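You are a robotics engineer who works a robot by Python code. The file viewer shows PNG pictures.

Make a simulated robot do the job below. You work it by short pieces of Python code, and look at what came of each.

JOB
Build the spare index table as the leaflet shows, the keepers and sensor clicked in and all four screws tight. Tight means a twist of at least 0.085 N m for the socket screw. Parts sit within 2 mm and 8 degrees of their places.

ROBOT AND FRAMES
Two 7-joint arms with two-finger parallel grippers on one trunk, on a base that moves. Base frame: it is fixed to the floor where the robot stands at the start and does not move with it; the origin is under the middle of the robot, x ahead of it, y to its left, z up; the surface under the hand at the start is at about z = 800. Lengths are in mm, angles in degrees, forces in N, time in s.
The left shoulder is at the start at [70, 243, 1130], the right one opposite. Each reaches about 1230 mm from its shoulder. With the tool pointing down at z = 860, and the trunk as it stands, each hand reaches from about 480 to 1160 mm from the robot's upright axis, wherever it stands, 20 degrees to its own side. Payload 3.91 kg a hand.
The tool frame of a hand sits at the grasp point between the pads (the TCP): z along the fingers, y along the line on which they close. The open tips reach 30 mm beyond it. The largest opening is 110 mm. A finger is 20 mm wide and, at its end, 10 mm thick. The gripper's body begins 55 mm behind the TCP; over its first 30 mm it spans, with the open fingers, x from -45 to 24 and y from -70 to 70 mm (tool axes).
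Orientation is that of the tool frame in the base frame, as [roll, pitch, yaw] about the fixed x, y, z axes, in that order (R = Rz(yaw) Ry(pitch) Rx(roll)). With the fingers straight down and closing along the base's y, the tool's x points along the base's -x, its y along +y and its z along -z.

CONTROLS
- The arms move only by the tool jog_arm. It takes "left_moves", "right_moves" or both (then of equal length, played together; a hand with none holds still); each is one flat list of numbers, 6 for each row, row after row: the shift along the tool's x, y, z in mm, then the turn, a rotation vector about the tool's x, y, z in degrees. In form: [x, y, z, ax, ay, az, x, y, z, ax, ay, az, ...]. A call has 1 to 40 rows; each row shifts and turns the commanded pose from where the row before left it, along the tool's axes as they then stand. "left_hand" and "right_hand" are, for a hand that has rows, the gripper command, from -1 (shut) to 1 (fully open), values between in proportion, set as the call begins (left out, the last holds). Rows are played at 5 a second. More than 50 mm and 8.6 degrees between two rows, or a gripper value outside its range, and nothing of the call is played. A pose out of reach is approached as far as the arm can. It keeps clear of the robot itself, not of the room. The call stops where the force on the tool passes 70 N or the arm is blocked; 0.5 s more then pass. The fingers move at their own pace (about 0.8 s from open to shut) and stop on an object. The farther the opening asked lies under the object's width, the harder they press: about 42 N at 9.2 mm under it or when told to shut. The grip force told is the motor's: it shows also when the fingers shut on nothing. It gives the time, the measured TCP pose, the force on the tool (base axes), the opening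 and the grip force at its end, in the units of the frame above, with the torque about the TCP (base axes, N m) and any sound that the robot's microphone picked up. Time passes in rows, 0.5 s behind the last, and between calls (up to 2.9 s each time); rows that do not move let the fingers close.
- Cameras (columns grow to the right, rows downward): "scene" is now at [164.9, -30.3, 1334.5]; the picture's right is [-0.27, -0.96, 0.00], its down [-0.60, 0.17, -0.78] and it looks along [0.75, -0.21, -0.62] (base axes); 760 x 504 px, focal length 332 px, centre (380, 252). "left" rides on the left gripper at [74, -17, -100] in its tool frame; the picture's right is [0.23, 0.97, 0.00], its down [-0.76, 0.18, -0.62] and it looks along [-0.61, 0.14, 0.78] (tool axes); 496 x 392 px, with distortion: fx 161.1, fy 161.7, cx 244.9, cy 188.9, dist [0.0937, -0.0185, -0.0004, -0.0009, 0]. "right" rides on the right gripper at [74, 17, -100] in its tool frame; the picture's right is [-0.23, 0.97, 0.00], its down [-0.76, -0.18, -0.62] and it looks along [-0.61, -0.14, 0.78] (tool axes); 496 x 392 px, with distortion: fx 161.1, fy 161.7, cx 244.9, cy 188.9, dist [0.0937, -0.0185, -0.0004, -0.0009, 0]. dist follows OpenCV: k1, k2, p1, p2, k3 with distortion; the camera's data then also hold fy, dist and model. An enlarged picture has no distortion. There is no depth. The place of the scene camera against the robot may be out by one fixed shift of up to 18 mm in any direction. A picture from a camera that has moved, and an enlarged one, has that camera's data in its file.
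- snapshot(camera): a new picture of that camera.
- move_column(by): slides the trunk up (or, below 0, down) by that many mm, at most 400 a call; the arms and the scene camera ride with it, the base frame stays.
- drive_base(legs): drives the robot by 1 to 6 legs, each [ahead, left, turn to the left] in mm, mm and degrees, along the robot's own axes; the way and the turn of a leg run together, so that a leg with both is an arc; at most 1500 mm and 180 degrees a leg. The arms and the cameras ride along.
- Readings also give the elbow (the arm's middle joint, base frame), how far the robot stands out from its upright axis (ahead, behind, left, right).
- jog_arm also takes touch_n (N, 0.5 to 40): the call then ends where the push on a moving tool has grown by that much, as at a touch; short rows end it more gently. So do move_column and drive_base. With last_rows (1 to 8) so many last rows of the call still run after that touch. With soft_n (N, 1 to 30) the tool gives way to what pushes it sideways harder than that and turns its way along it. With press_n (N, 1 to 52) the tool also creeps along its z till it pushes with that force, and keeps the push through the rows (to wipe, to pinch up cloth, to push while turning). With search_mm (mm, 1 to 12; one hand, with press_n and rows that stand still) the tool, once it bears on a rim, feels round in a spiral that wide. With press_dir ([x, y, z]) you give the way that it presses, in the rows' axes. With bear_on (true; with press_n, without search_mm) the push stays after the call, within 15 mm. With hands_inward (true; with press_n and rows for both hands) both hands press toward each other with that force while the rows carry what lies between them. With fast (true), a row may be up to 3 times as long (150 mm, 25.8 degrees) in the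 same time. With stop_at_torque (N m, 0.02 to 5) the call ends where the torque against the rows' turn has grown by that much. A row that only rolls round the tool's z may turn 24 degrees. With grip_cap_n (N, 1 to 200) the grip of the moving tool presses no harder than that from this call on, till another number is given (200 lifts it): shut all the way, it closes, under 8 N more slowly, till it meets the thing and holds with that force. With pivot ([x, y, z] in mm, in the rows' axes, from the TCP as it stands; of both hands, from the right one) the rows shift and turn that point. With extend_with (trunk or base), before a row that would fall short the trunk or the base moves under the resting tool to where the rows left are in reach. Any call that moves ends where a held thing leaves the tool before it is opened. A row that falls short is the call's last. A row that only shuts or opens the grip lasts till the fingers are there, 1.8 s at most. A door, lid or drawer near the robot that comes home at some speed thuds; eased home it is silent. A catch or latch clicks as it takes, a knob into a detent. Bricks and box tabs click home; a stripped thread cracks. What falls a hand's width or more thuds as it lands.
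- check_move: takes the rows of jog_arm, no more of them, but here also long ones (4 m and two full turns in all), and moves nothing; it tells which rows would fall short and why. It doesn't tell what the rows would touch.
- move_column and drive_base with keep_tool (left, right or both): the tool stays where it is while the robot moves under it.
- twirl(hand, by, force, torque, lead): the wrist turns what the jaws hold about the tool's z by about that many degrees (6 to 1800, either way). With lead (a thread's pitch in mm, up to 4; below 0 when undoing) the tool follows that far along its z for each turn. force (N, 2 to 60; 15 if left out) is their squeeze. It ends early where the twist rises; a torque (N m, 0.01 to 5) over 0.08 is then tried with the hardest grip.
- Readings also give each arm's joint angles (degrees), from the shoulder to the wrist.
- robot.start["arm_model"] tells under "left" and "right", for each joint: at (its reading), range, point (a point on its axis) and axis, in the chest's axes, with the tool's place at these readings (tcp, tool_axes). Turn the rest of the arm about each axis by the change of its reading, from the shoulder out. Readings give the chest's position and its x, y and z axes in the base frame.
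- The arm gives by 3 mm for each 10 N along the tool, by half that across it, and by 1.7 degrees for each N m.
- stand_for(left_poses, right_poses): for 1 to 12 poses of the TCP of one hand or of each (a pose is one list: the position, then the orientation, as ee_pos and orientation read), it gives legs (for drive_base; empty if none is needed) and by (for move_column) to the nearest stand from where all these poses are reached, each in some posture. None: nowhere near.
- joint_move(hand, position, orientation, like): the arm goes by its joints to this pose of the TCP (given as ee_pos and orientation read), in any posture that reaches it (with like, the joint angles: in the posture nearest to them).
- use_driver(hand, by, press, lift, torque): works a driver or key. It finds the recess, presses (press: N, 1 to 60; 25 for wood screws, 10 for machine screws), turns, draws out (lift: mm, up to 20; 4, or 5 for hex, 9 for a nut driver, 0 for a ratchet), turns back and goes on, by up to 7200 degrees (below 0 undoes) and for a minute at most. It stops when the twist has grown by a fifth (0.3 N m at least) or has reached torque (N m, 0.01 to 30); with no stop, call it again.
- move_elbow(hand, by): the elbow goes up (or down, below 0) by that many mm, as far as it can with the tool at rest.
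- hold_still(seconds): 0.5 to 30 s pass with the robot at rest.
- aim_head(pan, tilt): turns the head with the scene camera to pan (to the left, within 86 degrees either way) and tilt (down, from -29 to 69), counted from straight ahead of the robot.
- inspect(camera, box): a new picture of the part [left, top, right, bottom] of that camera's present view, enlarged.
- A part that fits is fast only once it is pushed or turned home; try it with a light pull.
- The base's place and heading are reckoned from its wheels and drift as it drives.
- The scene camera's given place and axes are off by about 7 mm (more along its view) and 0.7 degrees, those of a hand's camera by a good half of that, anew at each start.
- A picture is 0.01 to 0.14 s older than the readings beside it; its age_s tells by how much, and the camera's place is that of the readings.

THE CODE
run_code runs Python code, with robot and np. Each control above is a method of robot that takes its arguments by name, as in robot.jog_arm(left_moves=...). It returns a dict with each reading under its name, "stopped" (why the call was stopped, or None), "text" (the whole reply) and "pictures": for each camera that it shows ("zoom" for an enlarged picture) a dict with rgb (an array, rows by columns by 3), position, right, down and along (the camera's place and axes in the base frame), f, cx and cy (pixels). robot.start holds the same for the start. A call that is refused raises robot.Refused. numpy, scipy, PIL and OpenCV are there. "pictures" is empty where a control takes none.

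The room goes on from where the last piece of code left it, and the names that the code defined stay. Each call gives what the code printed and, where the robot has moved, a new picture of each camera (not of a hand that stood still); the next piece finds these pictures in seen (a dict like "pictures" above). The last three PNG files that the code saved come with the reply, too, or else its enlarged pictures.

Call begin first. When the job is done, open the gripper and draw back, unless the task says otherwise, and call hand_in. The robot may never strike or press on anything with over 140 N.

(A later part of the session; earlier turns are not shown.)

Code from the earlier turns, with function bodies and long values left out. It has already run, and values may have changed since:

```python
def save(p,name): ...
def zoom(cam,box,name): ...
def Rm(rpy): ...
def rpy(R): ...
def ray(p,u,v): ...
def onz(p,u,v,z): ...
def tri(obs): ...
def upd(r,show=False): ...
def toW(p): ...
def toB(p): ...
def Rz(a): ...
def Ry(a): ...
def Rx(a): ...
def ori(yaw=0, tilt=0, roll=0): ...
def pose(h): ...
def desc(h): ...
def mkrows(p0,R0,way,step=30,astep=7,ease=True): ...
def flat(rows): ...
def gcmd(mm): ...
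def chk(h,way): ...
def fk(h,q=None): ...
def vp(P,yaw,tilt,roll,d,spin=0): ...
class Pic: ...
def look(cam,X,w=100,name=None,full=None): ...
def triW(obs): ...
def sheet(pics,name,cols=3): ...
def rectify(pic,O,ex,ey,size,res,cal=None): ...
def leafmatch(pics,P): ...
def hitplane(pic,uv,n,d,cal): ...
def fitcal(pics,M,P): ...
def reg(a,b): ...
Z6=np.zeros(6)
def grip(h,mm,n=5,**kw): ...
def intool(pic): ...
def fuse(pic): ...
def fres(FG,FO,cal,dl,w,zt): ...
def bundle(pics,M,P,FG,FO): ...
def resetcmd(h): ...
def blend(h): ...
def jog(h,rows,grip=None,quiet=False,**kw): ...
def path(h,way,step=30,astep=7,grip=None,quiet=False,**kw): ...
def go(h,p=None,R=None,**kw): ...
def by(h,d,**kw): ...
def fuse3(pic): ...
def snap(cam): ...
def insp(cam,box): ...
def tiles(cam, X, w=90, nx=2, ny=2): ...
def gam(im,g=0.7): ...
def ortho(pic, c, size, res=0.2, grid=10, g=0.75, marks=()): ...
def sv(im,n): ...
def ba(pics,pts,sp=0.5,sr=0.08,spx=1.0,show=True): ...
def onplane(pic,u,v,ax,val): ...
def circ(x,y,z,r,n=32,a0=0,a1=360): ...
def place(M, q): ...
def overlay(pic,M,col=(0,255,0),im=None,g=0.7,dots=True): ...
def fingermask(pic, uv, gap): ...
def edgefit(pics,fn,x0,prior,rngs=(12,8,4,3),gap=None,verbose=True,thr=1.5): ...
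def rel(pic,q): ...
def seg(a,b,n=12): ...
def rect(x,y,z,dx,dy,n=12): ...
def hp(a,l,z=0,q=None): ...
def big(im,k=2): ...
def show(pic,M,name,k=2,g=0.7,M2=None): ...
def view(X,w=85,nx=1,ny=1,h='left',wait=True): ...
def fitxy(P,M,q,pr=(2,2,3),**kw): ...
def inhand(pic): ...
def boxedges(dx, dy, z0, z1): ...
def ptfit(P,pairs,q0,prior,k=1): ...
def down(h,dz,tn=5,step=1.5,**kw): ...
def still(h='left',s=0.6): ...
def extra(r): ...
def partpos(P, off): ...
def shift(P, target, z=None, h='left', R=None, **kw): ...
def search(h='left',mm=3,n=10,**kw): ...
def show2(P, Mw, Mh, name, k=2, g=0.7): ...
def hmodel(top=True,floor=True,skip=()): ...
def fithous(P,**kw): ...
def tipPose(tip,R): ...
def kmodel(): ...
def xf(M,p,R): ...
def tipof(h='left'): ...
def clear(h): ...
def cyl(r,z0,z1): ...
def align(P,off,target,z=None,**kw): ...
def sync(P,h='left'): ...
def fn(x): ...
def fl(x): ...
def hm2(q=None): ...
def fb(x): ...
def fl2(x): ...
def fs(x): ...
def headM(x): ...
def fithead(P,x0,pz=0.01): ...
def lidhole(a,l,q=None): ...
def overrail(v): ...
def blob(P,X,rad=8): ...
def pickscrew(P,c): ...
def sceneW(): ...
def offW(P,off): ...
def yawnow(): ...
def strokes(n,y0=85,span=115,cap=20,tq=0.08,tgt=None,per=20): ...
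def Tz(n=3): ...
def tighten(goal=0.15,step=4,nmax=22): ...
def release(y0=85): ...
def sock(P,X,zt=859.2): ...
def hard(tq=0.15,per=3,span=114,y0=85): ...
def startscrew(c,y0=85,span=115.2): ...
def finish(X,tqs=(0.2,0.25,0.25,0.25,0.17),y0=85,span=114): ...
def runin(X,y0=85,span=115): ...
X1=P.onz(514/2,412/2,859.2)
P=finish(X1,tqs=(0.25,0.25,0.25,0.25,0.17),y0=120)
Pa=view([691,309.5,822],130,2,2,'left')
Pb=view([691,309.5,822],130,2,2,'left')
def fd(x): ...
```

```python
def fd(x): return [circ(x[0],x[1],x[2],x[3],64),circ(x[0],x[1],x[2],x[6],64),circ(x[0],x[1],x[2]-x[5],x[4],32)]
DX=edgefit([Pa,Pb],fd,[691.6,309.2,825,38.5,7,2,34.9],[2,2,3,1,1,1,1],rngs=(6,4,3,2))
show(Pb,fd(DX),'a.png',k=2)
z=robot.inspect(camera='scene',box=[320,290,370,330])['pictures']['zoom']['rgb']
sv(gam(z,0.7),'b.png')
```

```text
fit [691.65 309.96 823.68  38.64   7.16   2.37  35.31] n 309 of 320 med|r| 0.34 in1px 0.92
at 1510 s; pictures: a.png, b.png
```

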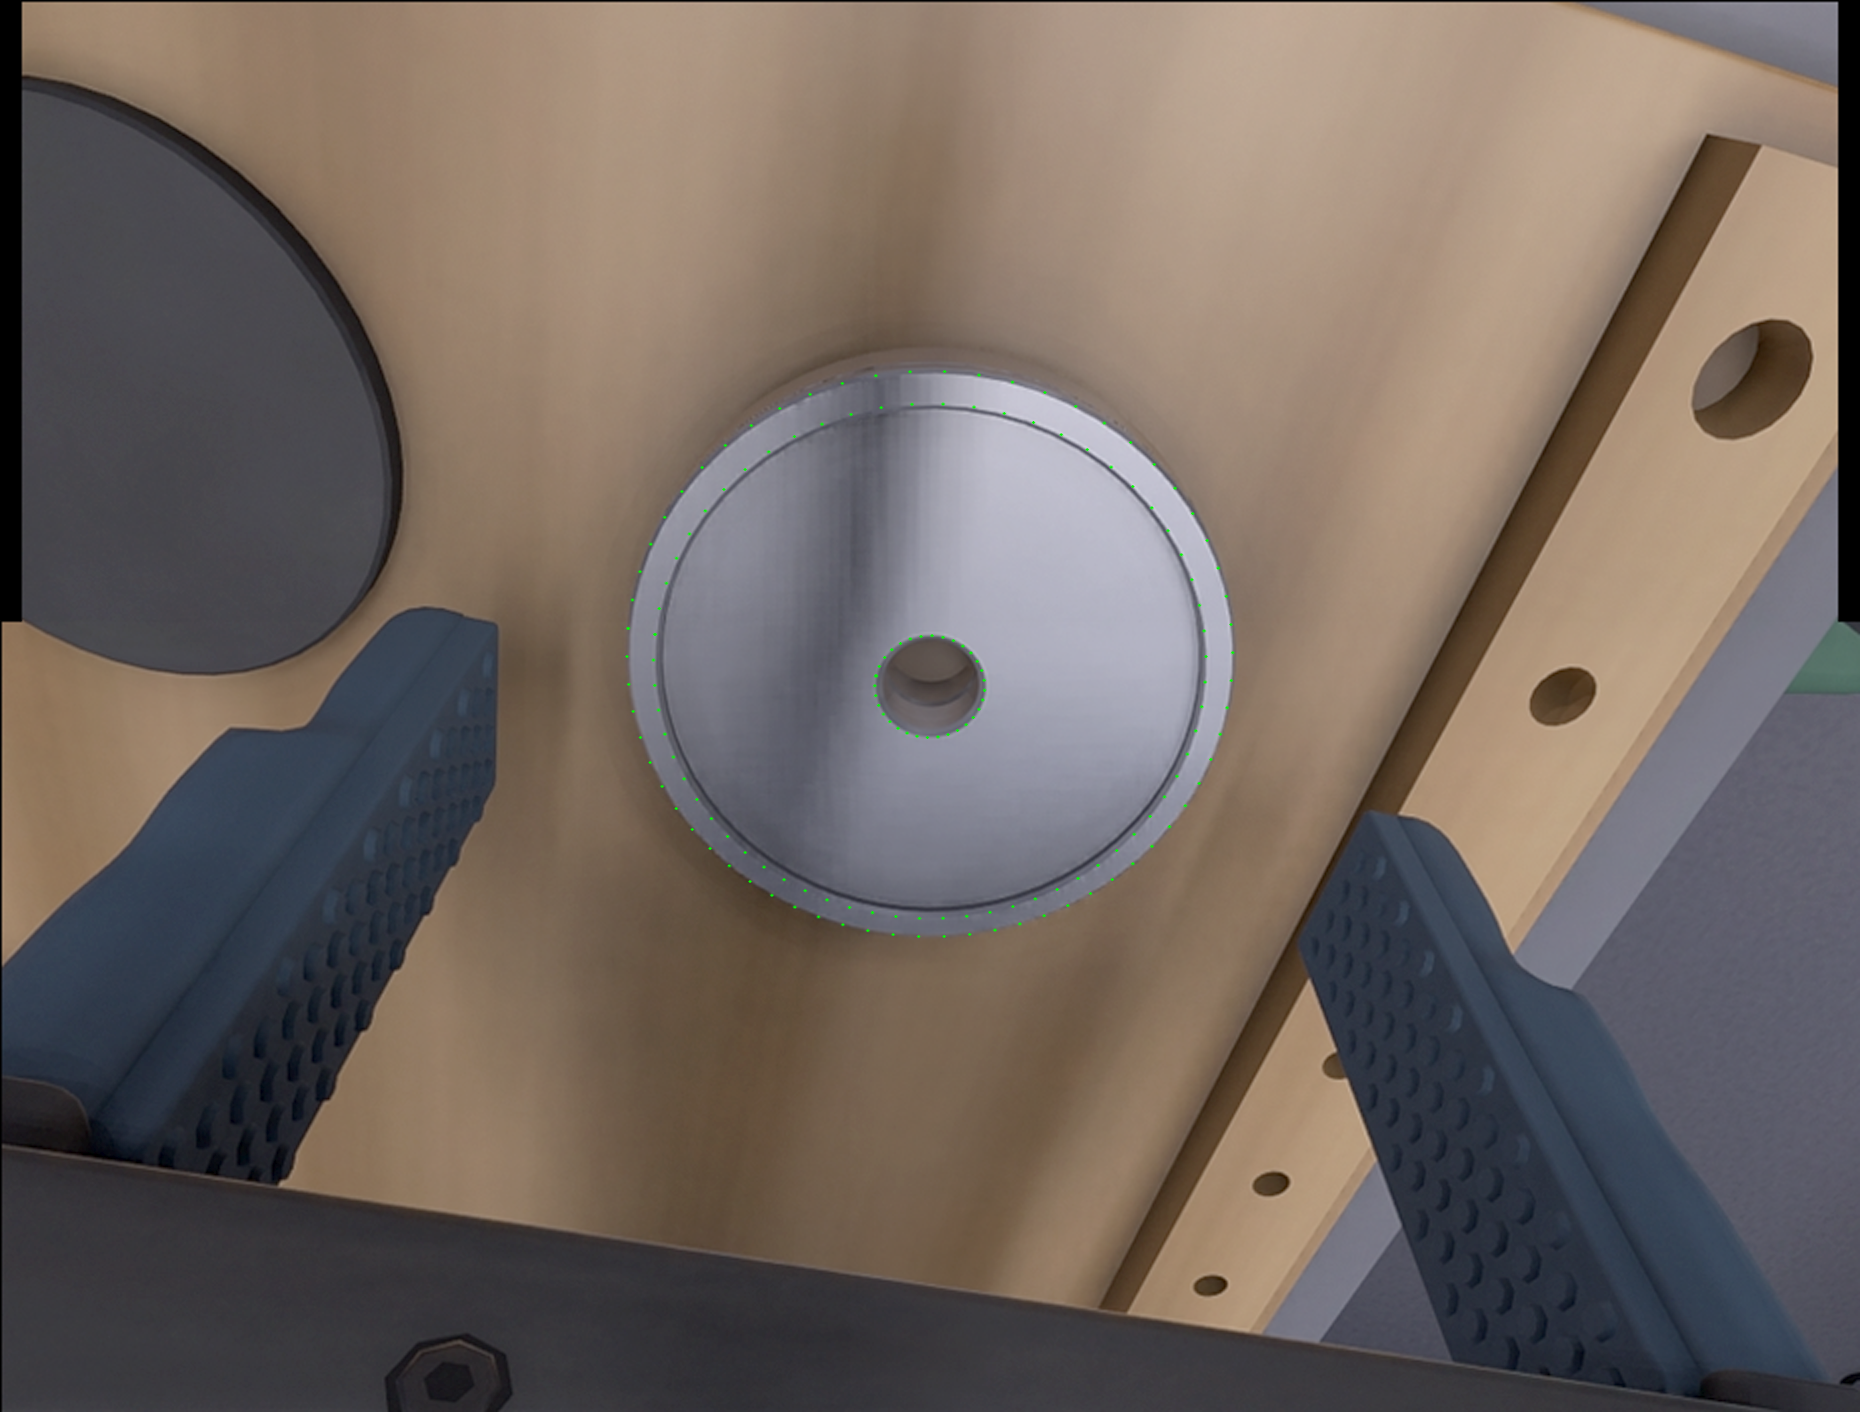

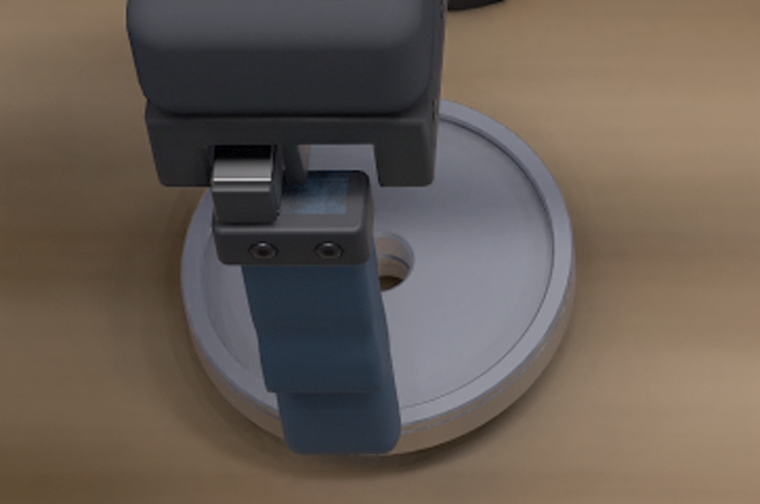

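```python
r=shift(Pb,[691.5,309.6],z=856,step=6)
r=down('left',13,tn=4,step=2)
P=view([691,309.5,822],110,1,1,'left'); print(P.tool[0])
x=edgefit([P],fd,DX,[2,2,0.01,0.01,0.01,0.01,0.01],rngs=(6,4,3,2))
e=x[:2]-P.tool[0][:2]; print('err',e)
if np.abs(e).max()>0.5: r=by('left',[e[0],e[1],0])
r=jog('left',[Z6]*6,-1,grip_cap_n=200)
r=by('left',[0,0,20],step=3)
r=still('left')
Pd=view(tipof('left')+[0,0,10],110,2,2,'left'); print(Pd.tool[0])
Hd=inhand(Pd)
DH=edgefit([Hd],fd,[0,0,-19,*DX[3:]],[2,2,2,0.01,0.01,0.01,0.01],rngs=(8,5,3,2))
show(Hd,fd(DH),'a.png',k=1.5)
```

```text
left p=[691.27 310.09 855.9 ] yaw=90.20 tilt=-0.10 roll=0.10 gap=94.4 gf=0.1 F=[-0.17  0.14 -0.3 ] T=[0.   0.   0.03]
left p=[691.36 310.89 842.  ] yaw=90.20 tilt=-0.10 roll=0.10 gap=94.4 gf=0.0 F=[-0.29 -0.34 -0.4 ] T=[-0.02 -0.02 -0.01]
[691.36 310.08 842.92]
fit [691.36 310.75 823.68  38.95   7.17   2.37  35.58] n 141 of 160 med|r| 0.15 in1px 0.94
err [0.   0.68]
left p=[691.06 311.08 842.3 ] yaw=90.20 tilt=-0.10 roll=0.10 gap=94.4 gf=0.0 F=[-0.48 -0.65 -0.2 ] T=[-0.03  0.02 -0.02]
left p=[691.58 311.64 843.1 ] yaw=90.30 tilt=-0.10 roll=0.20 gap=75.7 gf=41.8 F=[-0.23 -0.97 -0.1 ] T=[-0.01 -0.02 -0.01]
left p=[690.39 311.12 862.7 ] yaw=90.30 tilt=-0.10 roll=0.20 gap=75.7 gf=42.0 F=[-0.46  0.56 -1.1 ] T=[ 0.02 -0.01 -0.03]
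left p=[690.39 311.12 862.7 ] yaw=90.30 tilt=-0.10 roll=0.20 gap=75.7 gf=41.6 F=[-0.17  1.13 -2.  ] T=[0.   0.   0.04] 
[691.29 310.5  863.09]
fit [ -0.39   0.18 -18.87  38.64   7.16   2.37  35.31] n 153 of 160 med|r| 0.14 in1px 1.00
at 1519 s; pictures: scene, left, a.png
```

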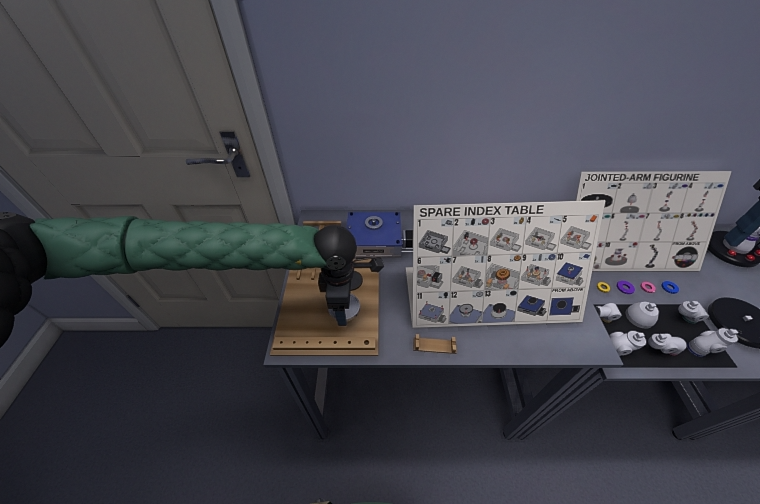

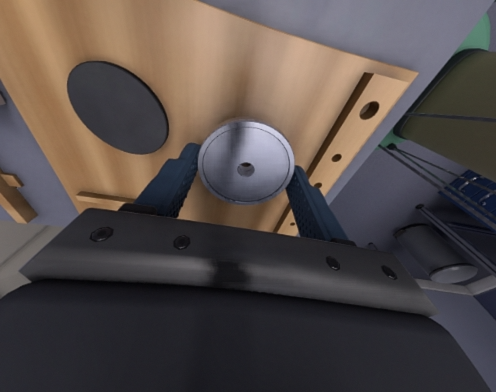

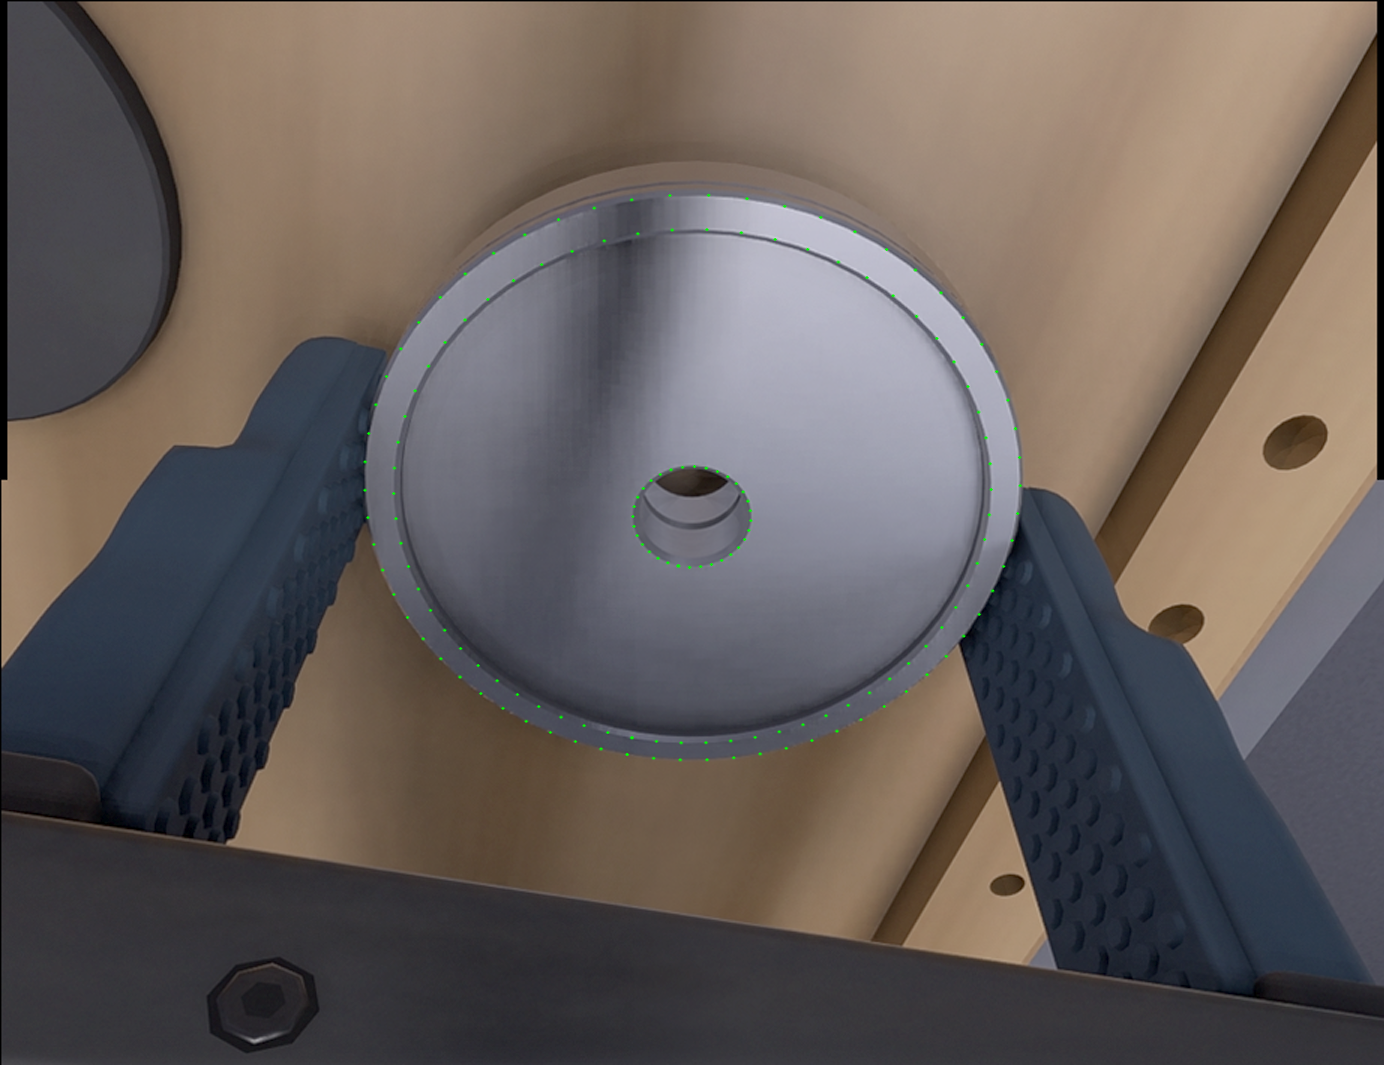

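```python
sync(Pd)
r=path('left',[([695,320,925],ori(90,0,0)),([971,305,925],ori(90,0,0))])
P=view([971,241.5,865],75,2,2,'left'); print(P.tool[0])
def fr(x): return [circ(x[0],x[1],x[2],26,64),circ(x[0],x[1],x[2],16.9,48)]
x=edgefit([P],fr,[971.1,241.6,861],[2,2,2],rngs=(10,6,3,2))
show(P,fr(x)+[circ(x[0],x[1],869.5,4.5),circ(x[0],x[1],868,6)],'a.png',k=2)
```

```text
left p=[971.54 305.29 924.1 ] yaw=89.60 tilt=-0.00 roll=0.20 gap=75.7 gf=42.4 F=[-0.47 -0.42 -0.7 ] T=[-0.02 -0.02  0.04]
[971.49 304.48 924.28]
fit [972.25 242.18 859.74] n 76 of 112 med|r| 0.21 in1px 0.84
at 1523 s; pictures: scene, left, a.png
```

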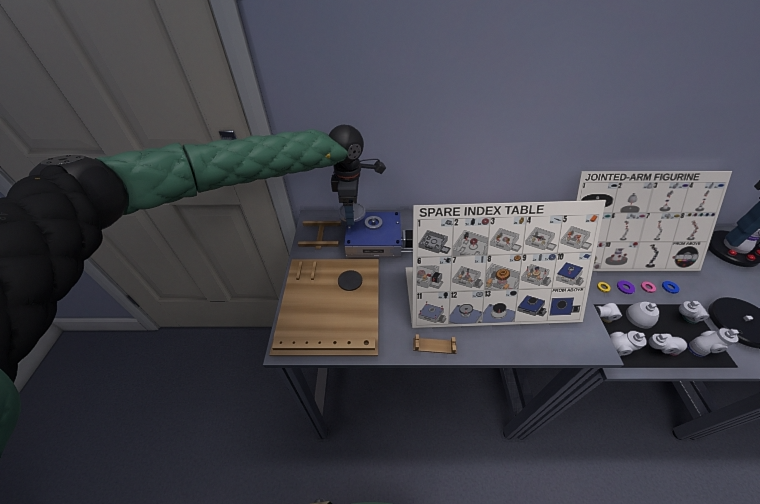

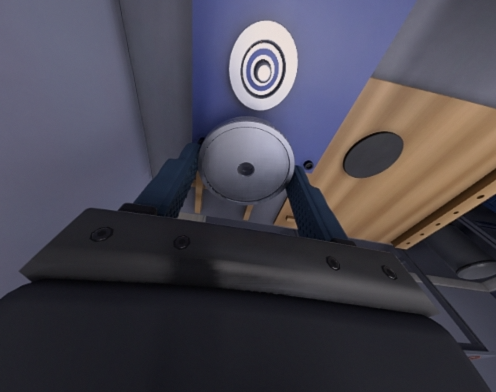

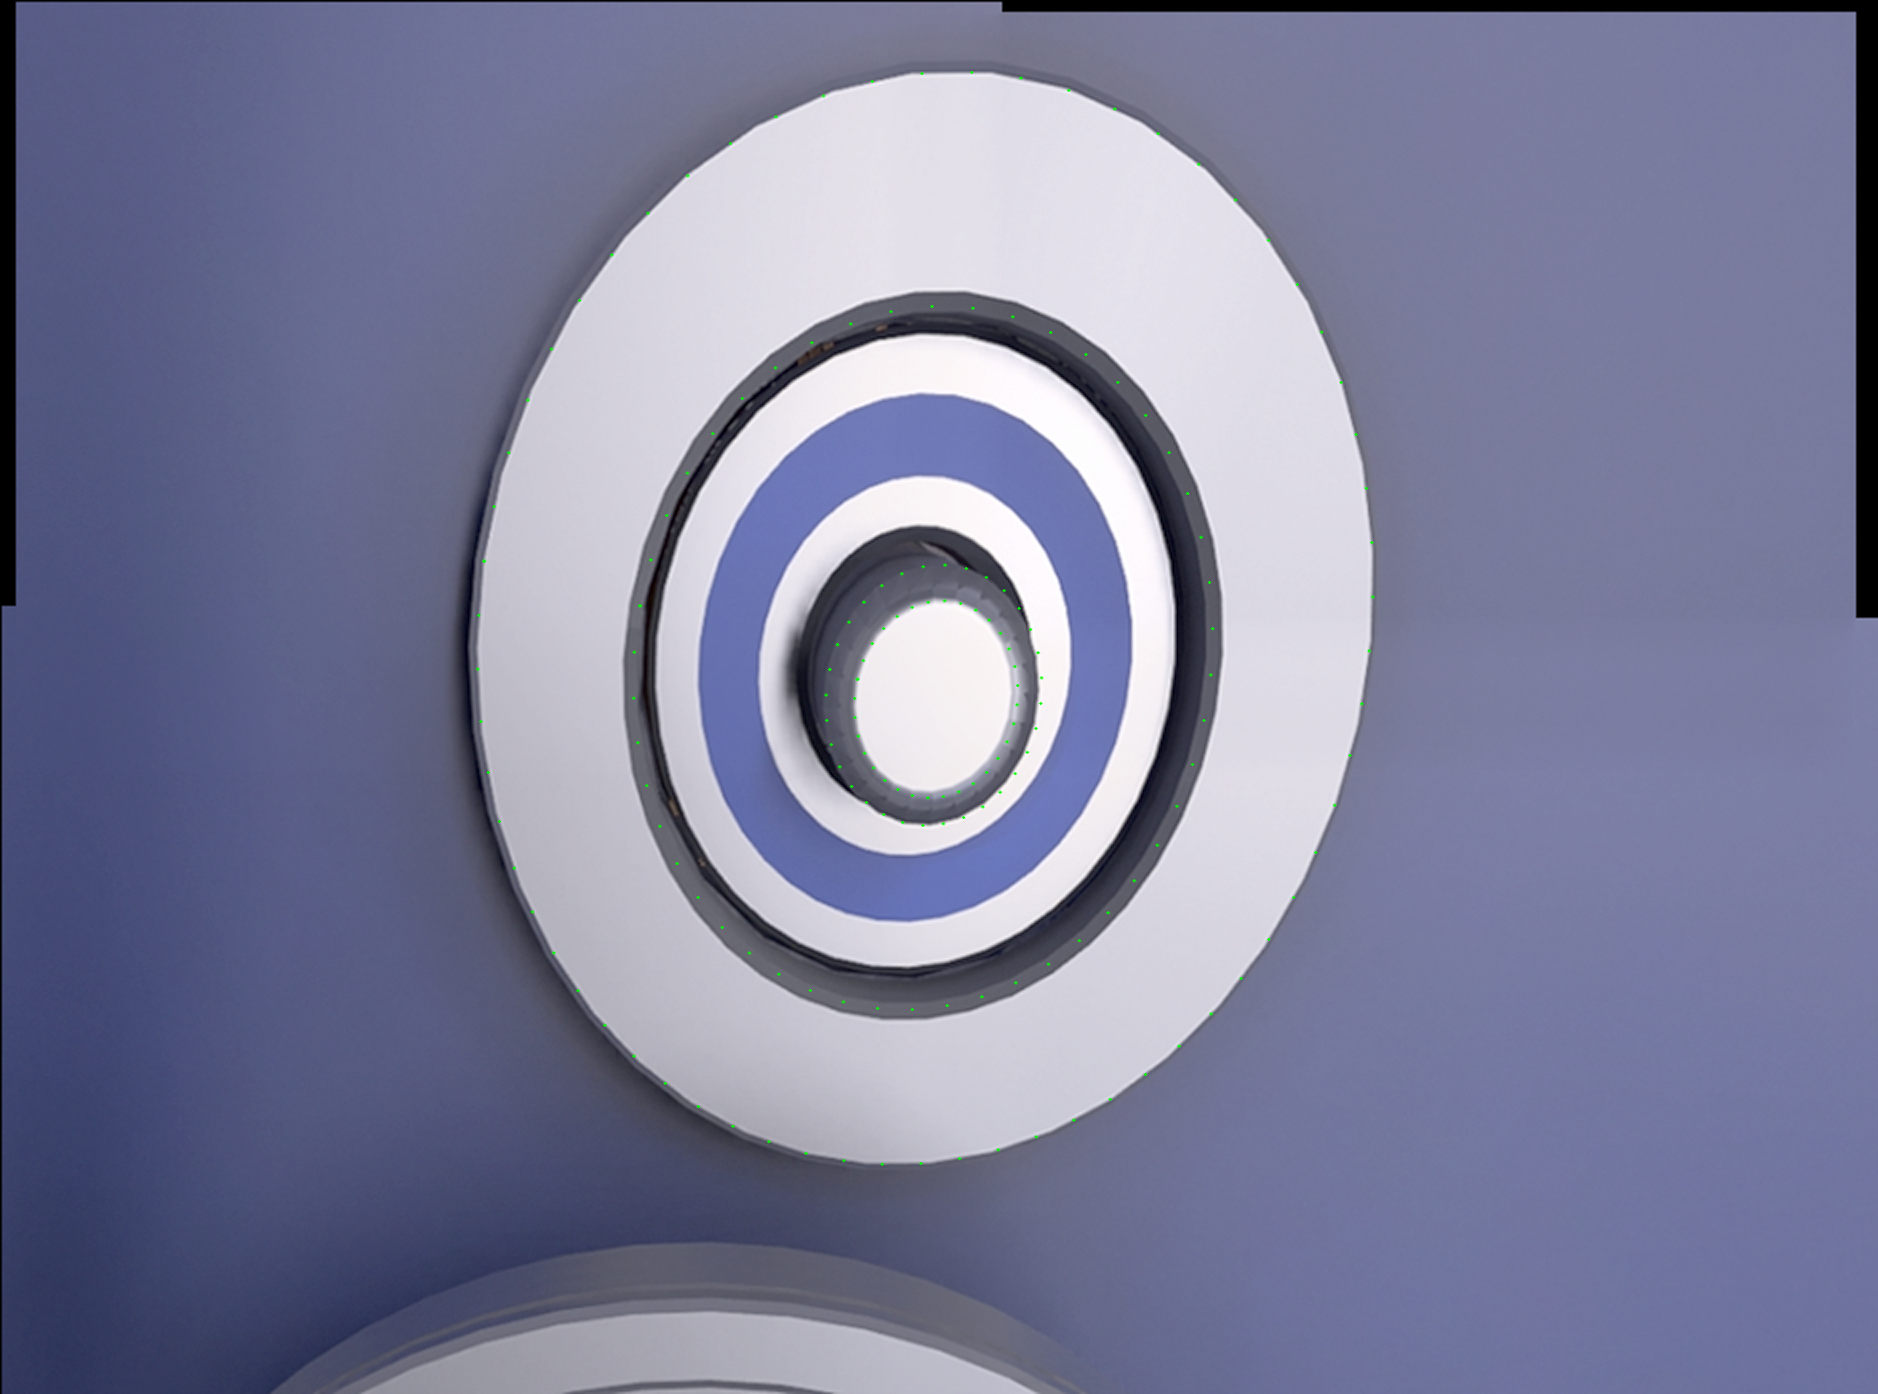

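```python
r=shift(P,[972.1,242.5],z=912,R=ori(90,0,0),step=8)
P=view([972,242,875],40,1,1,'left'); print(P.tool[0])
e=np.array([972.1,242.5])-P.tool[0][:2]
if np.abs(e).max()>0.4: r=by('left',[e[0],e[1],-2])
r=down('left',23,tn=5,step=1.0)
P=view([972,242,872],45,1,1,'left'); print(P.tool[0])
sv(gam(P.rgb,0.7),'a.png')
```

```text
left p=[970.78 242.32 912.7 ] yaw=90.20 tilt=0.10 roll=-0.20 gap=75.7 gf=42.1 F=[-0.05 -0.13 -1.  ] T=[ 0.03  0.01 -0.03]
[971.53 242.4  912.45]
left p=[970.94 242.71 910.6 ] yaw=90.20 tilt=0.10 roll=-0.20 gap=75.7 gf=42.2 F=[-0.31 -0.03 -1.2 ] T=[-0.02  0.02  0.  ]
  >> stopped in row 23 (left hand): the force on the tool changed by as much as was asked; the commanded pose now lies on the row's line, as far along as the tool got | 
left p=[972.88 242.25 891.4 ] yaw=90.20 tilt=0.10 roll=-0.10 gap=75.7 gf=41.8 F=[ 0.33  0.25 -0.6 ] T=[-0.02  0.    0.01]
[972.96 242.93 891.64]
at 1533 s; pictures: scene, left, a.png
```

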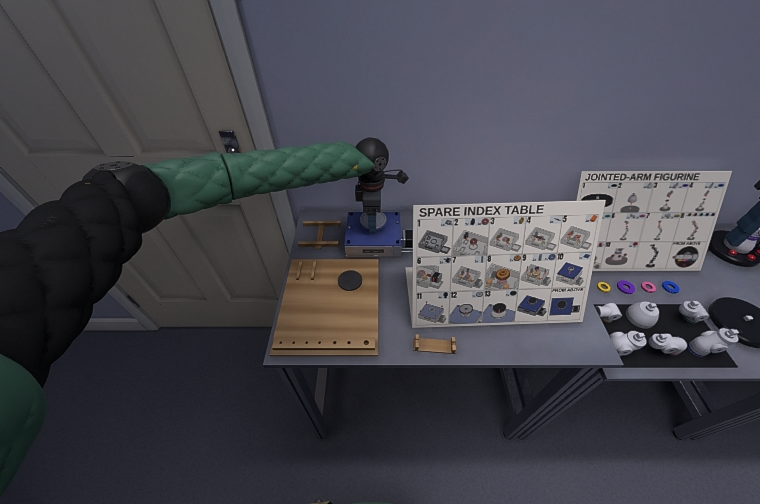

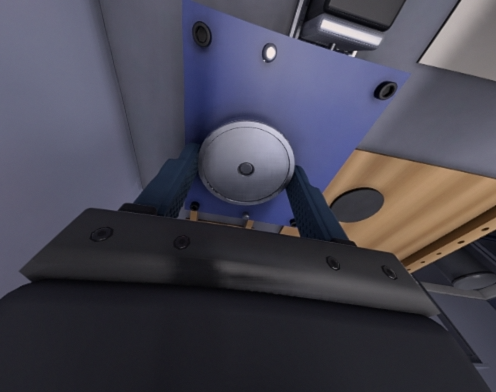

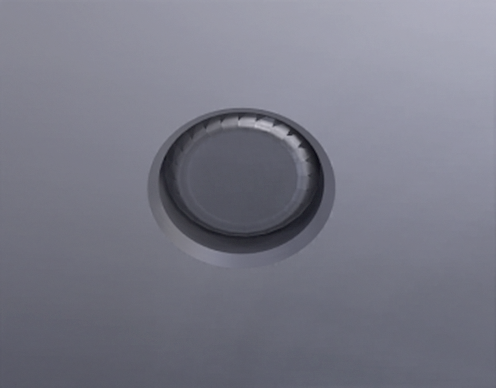

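```python
r=jog('left',[Z6]*7,None,press_n=12)
P=view([972,242,872],45,1,1,'left'); print(P.tool[0])
sv(gam(P.rgb,0.7),'b.png')
r=jog('left',[Z6]*4,gcmd(92)); resetcmd('left')
r=by('left',[0,0,35],step=8)
Pa=view([972,242,872],110,2,2,'left'); print(Pa.tool[0])
r=by('left',[0,60,10],step=12)
Pb=view([972,242,872],110,2,2,'left'); print(Pb.tool[0])
DW=edgefit([Pa,Pb],fd,[972.2,242.2,872.5,*DX[3:]],[2,2,3,0.5,0.3,0.5,0.5],rngs=(10,6,3,2))
show(Pb,fd(DW),'a.png',k=1.5)
```

```text
left p=[972.88 242.25 891.3 ] yaw=90.20 tilt=-0.00 roll=-0.10 gap=75.7 gf=41.9 F=[-0.65  1.24  8.7 ] T=[0.03 0.09 0.01]
[973.01 242.86 891.56]
left p=[972.36 242.46 891.4 ] yaw=90.20 tilt=0.20 roll=0.10 gap=91.7 gf=0.2 F=[-0.18 -0.84  0.  ] T=[0.02 0.02 0.01]
  (cmd/meas differ [-0.87  0.49 -5.7 ] )
left p=[971.49 242.95 920.7 ] yaw=90.20 tilt=0.20 roll=0.10 gap=91.7 gf=0.1 F=[-0.35  0.06 -0.4 ] T=[-0.01 -0.04  0.04]
[971.61 243.38 921.14]
left p=[973.09 304.22 930.2 ] yaw=90.20 tilt=0.20 roll=0.10 gap=91.7 gf=0.0 F=[ 0.48 -0.34  0.  ] T=[ 0.02 -0.   -0.02]
[972.73 304.2  930.09]
fit [972.72 242.93 872.63  38.55   6.77   2.77  34.69] n 266 of 320 med|r| 0.84 in1px 0.58
at 1541 s; pictures: scene, left, b.png, a.png
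```

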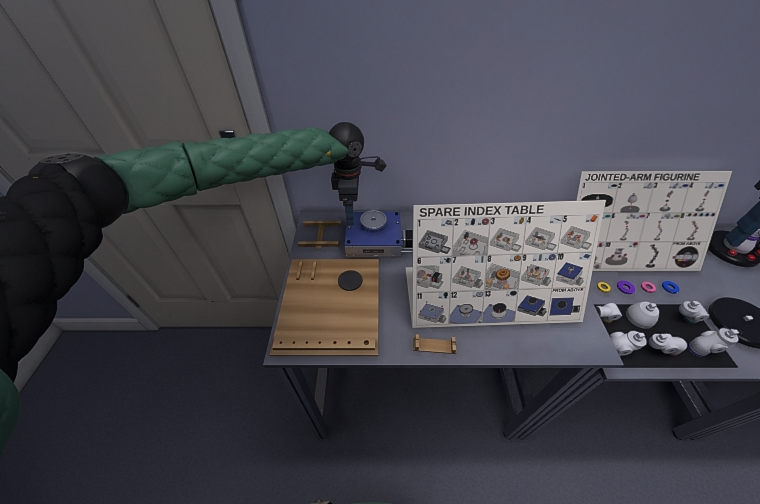

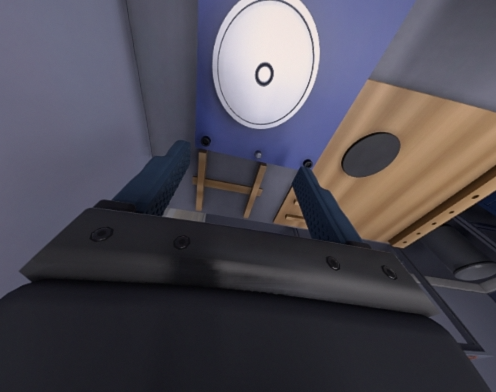

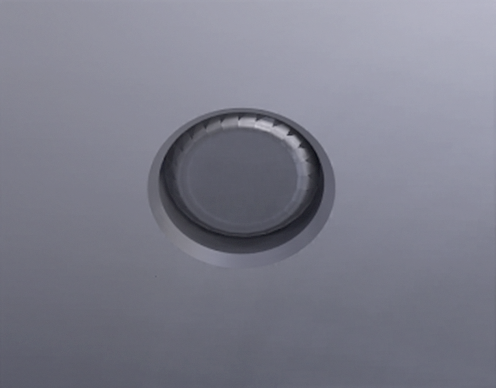

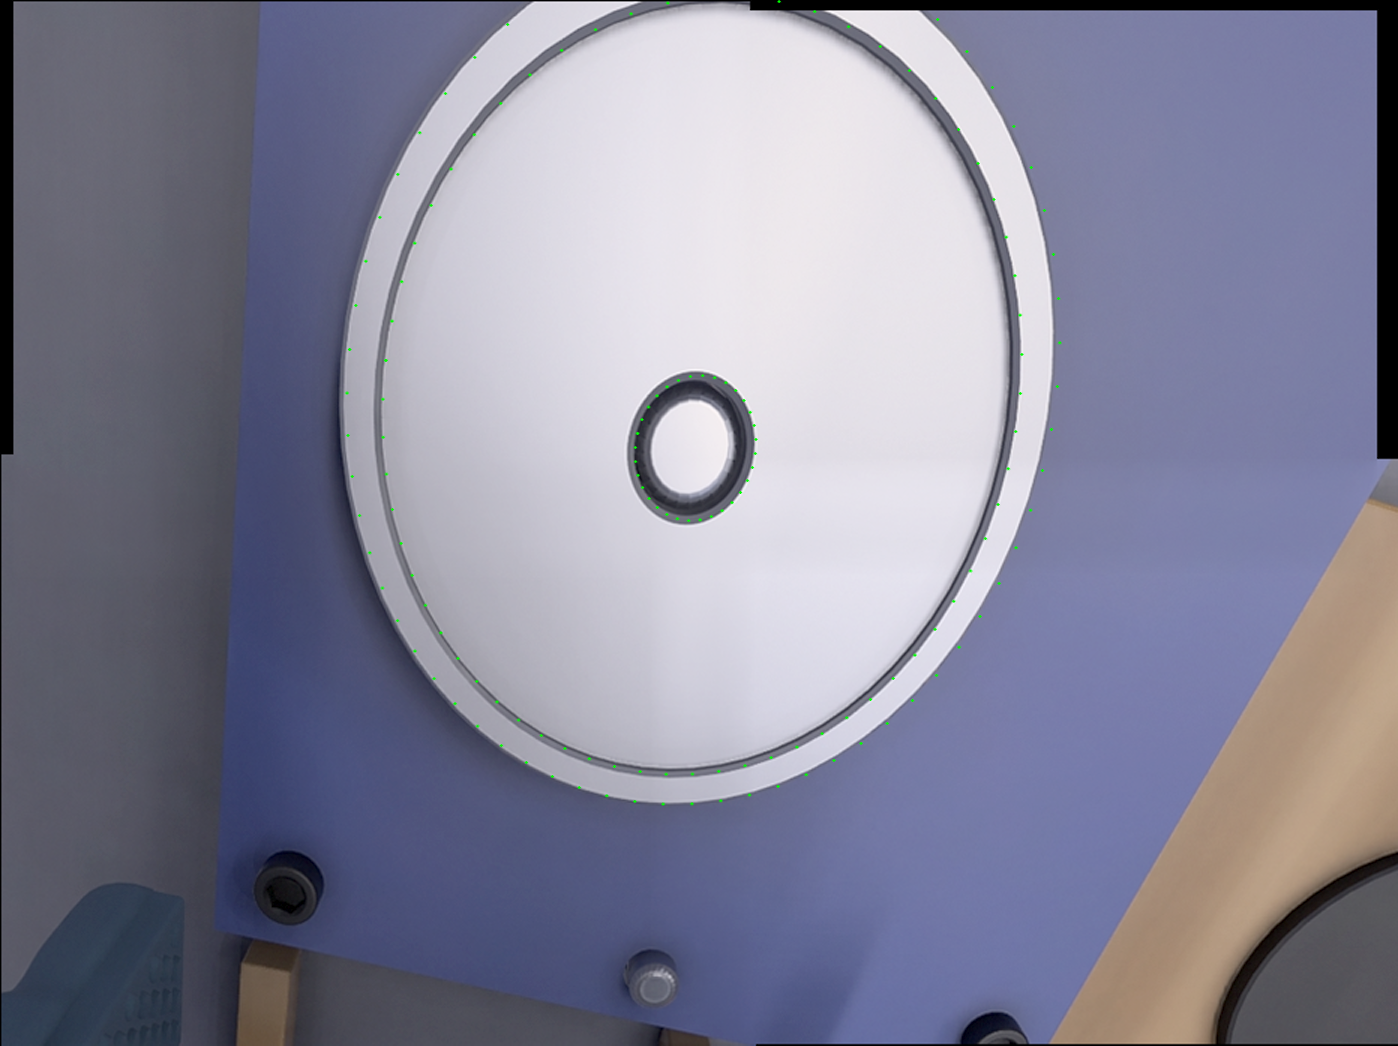

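```python
sync(Pb)
r=path('left',[([880,330,925],ori(90,0,0)),([797,335,890],ori(90,0,0))],grip=gcmd(84))
Pa=view([796.5,304,810],120,2,2,'left'); print(Pa.tool[0])
r=go('left',[796.5,304,858],ori(90,0,0))
Pb=view([796.5,304,810],120,2,2,'left'); print(Pb.tool[0])
def fp(x): return [circ(x[0],x[1],x[2],x[3],64)]
show(Pa,fp([796.5,304,811.4,34]),'a.png',k=1.5)
show(Pb,fp([796.5,304,811.4,34])+fp([796.5,304,807.4,34]),'b.png',k=1.5)
print(clear('left'))
```

```text
left p=[795.51 334.78 889.9 ] yaw=89.70 tilt=-0.20 roll=-0.30 gap=83.8 gf=0.1 F=[-0.3  -0.57  0.1 ] T=[ 0.01 -0.02  0.  ]
[795.99 334.15 890.37]
left p=[795.49 302.58 857.5 ] yaw=89.80 tilt=-0.20 roll=0.00 gap=83.8 gf=0.0 F=[-0.44 -0.74 -0.2 ] T=[ 0.02 -0.    0.03]
[796.61 303.4  858.67]
([(632, 0.79), (149, 1.0), (149, 0.06)], array([ 600.,  752., 1176.]), array([ 789.,  304., 1056.]))
at 1545 s; pictures: scene, left, a.png, b.png
```

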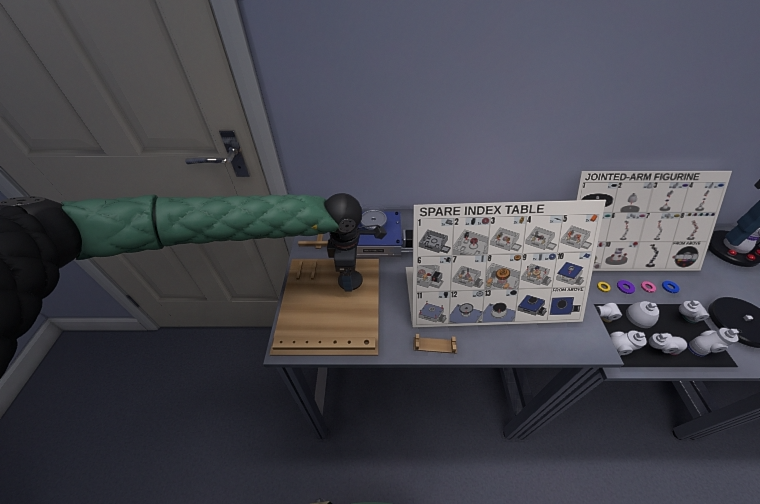

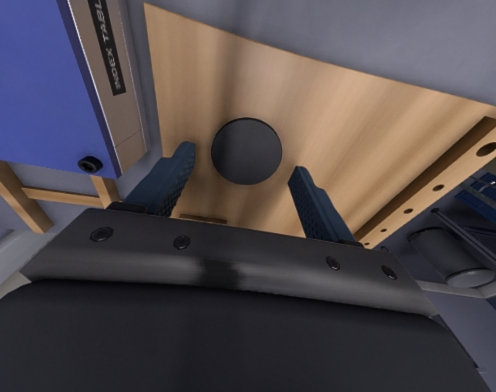

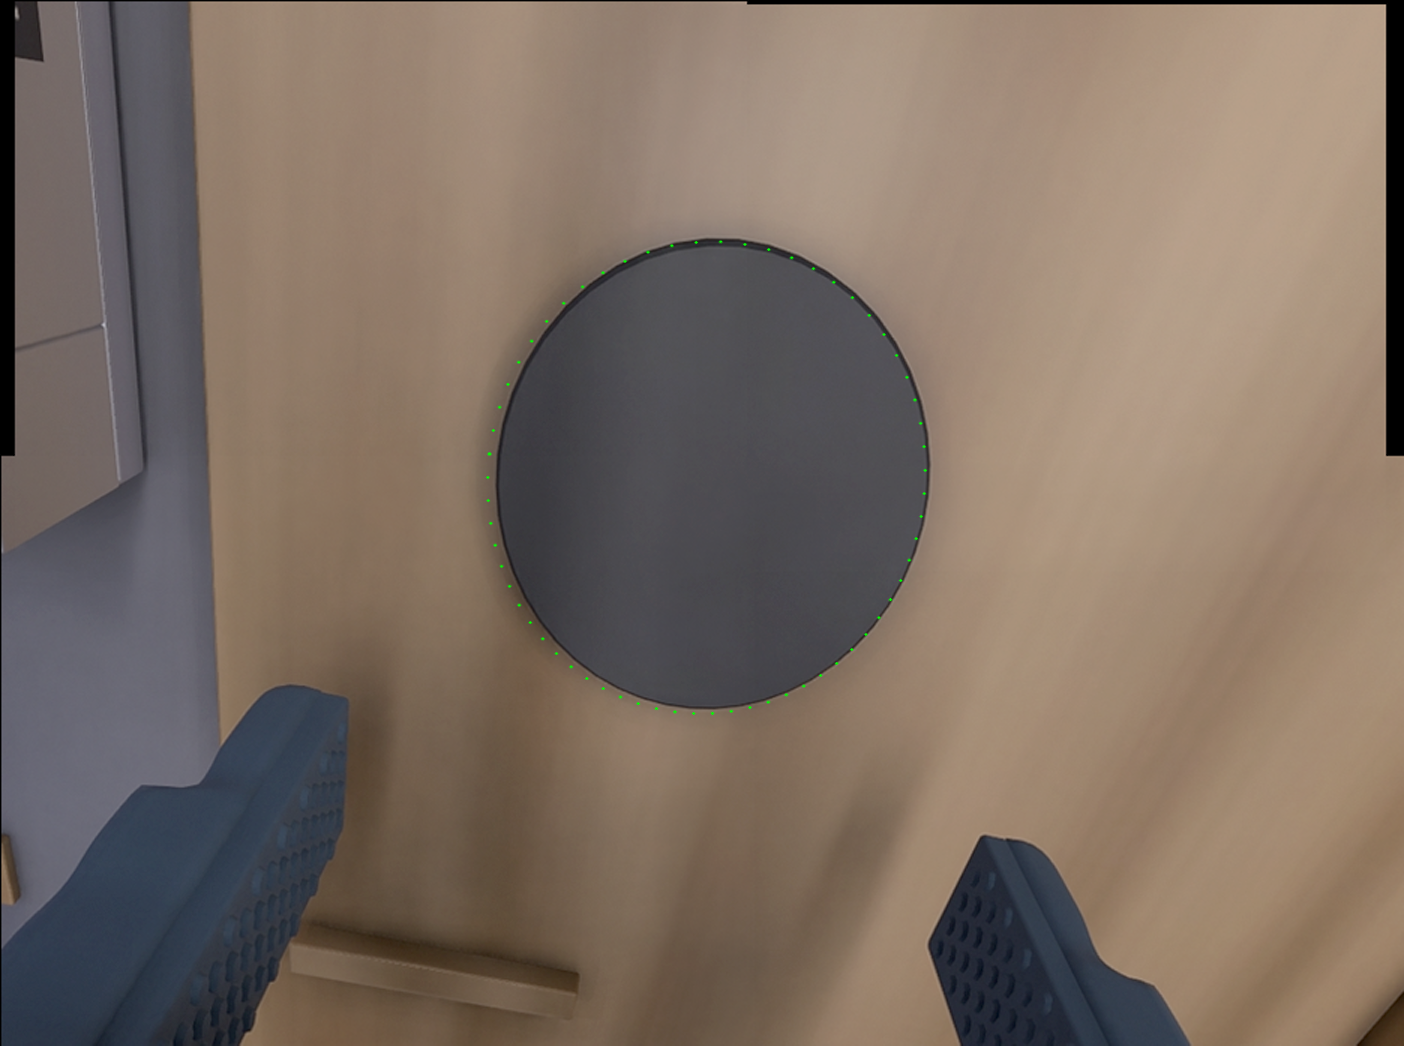

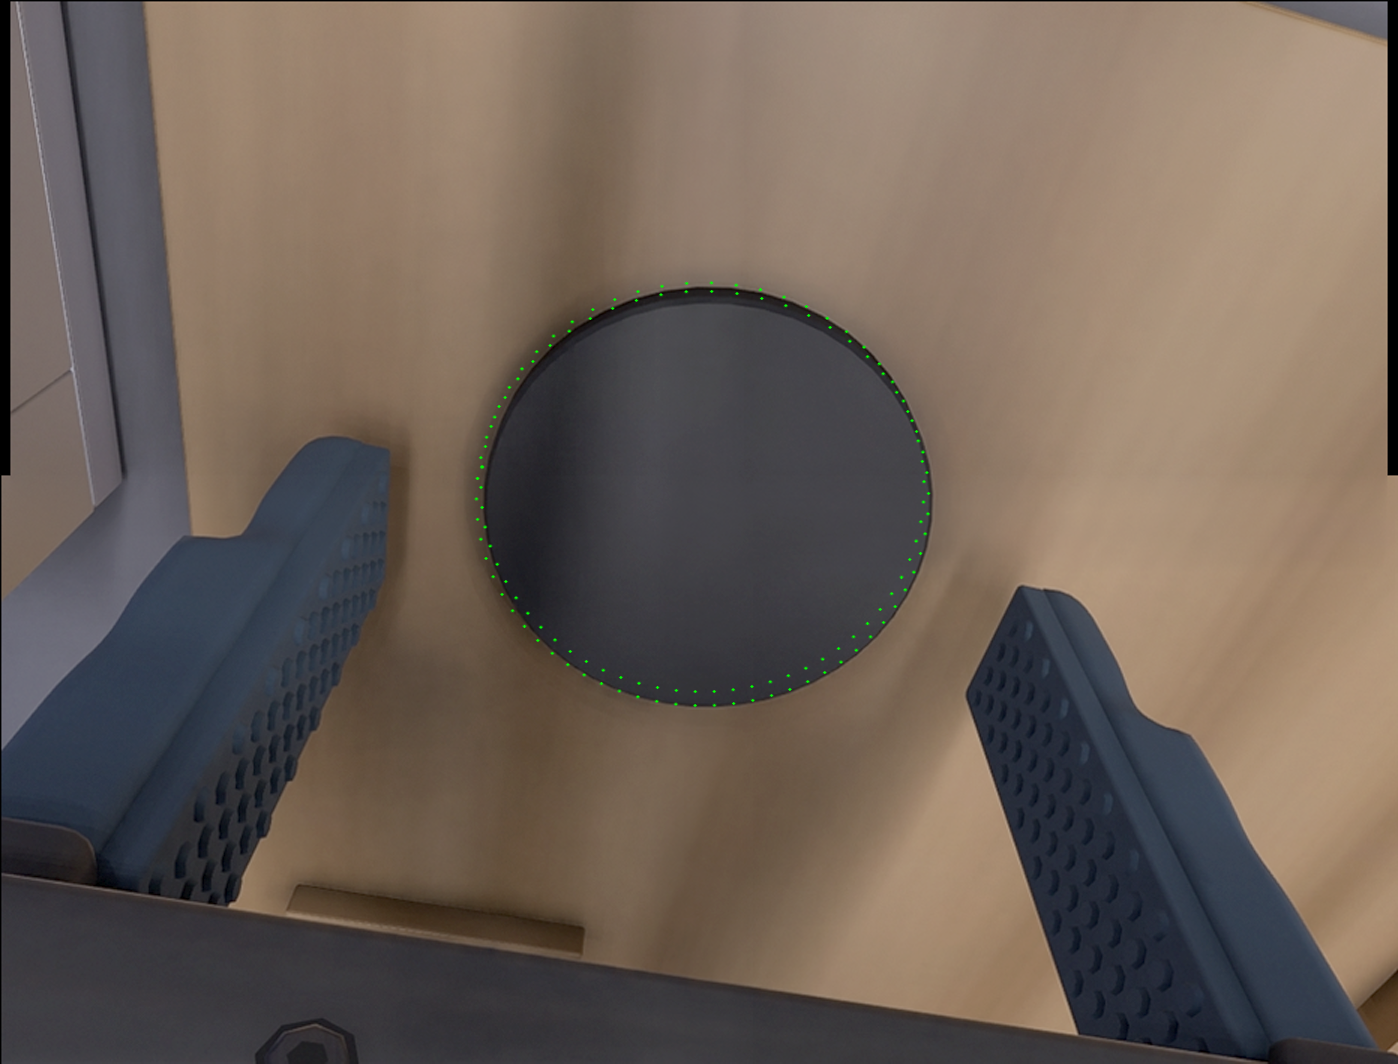

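```python
r=shift(Pb,[795.7,303.8],z=843,step=5)
r=down('left',9,tn=3,step=0.8)
P=view([796,304,810],95,2,2,'left'); print(P.tool[0])
def fp(x): return [circ(x[0],x[1],x[2],x[3],64)]
x=edgefit([P],fp,[795.7,304,811.6,32.9],[2,2,0.01,1],rngs=(8,5,3,2))
show(P,fp(x)+[circ(x[0],x[1],808,33.5,64)],'a.png',k=2)
```

```text
left p=[794.75 304.55 843.6 ] yaw=89.70 tilt=-0.20 roll=0.00 gap=83.8 gf=0.0 F=[-0.78  1.29  0.5 ] T=[-0.01  0.01  0.01]
  >> stopped in row 11 (left hand): the force on the tool changed by as much as was asked; the commanded pose now lies on the row's line, as far along as the tool got | 
left p=[794.77 304.23 838.2 ] yaw=89.70 tilt=-0.20 roll=-0.00 gap=83.8 gf=0.2 F=[ 0.93 -0.14  1.9 ] T=[0.02 0.01 0.04]
[795.   303.53 838.29]
fit [794.73 304.72 811.6   33.52] n 59 of 64 med|r| 0.27 in1px 0.85
at 1549 s; pictures: scene, left, a.png
```

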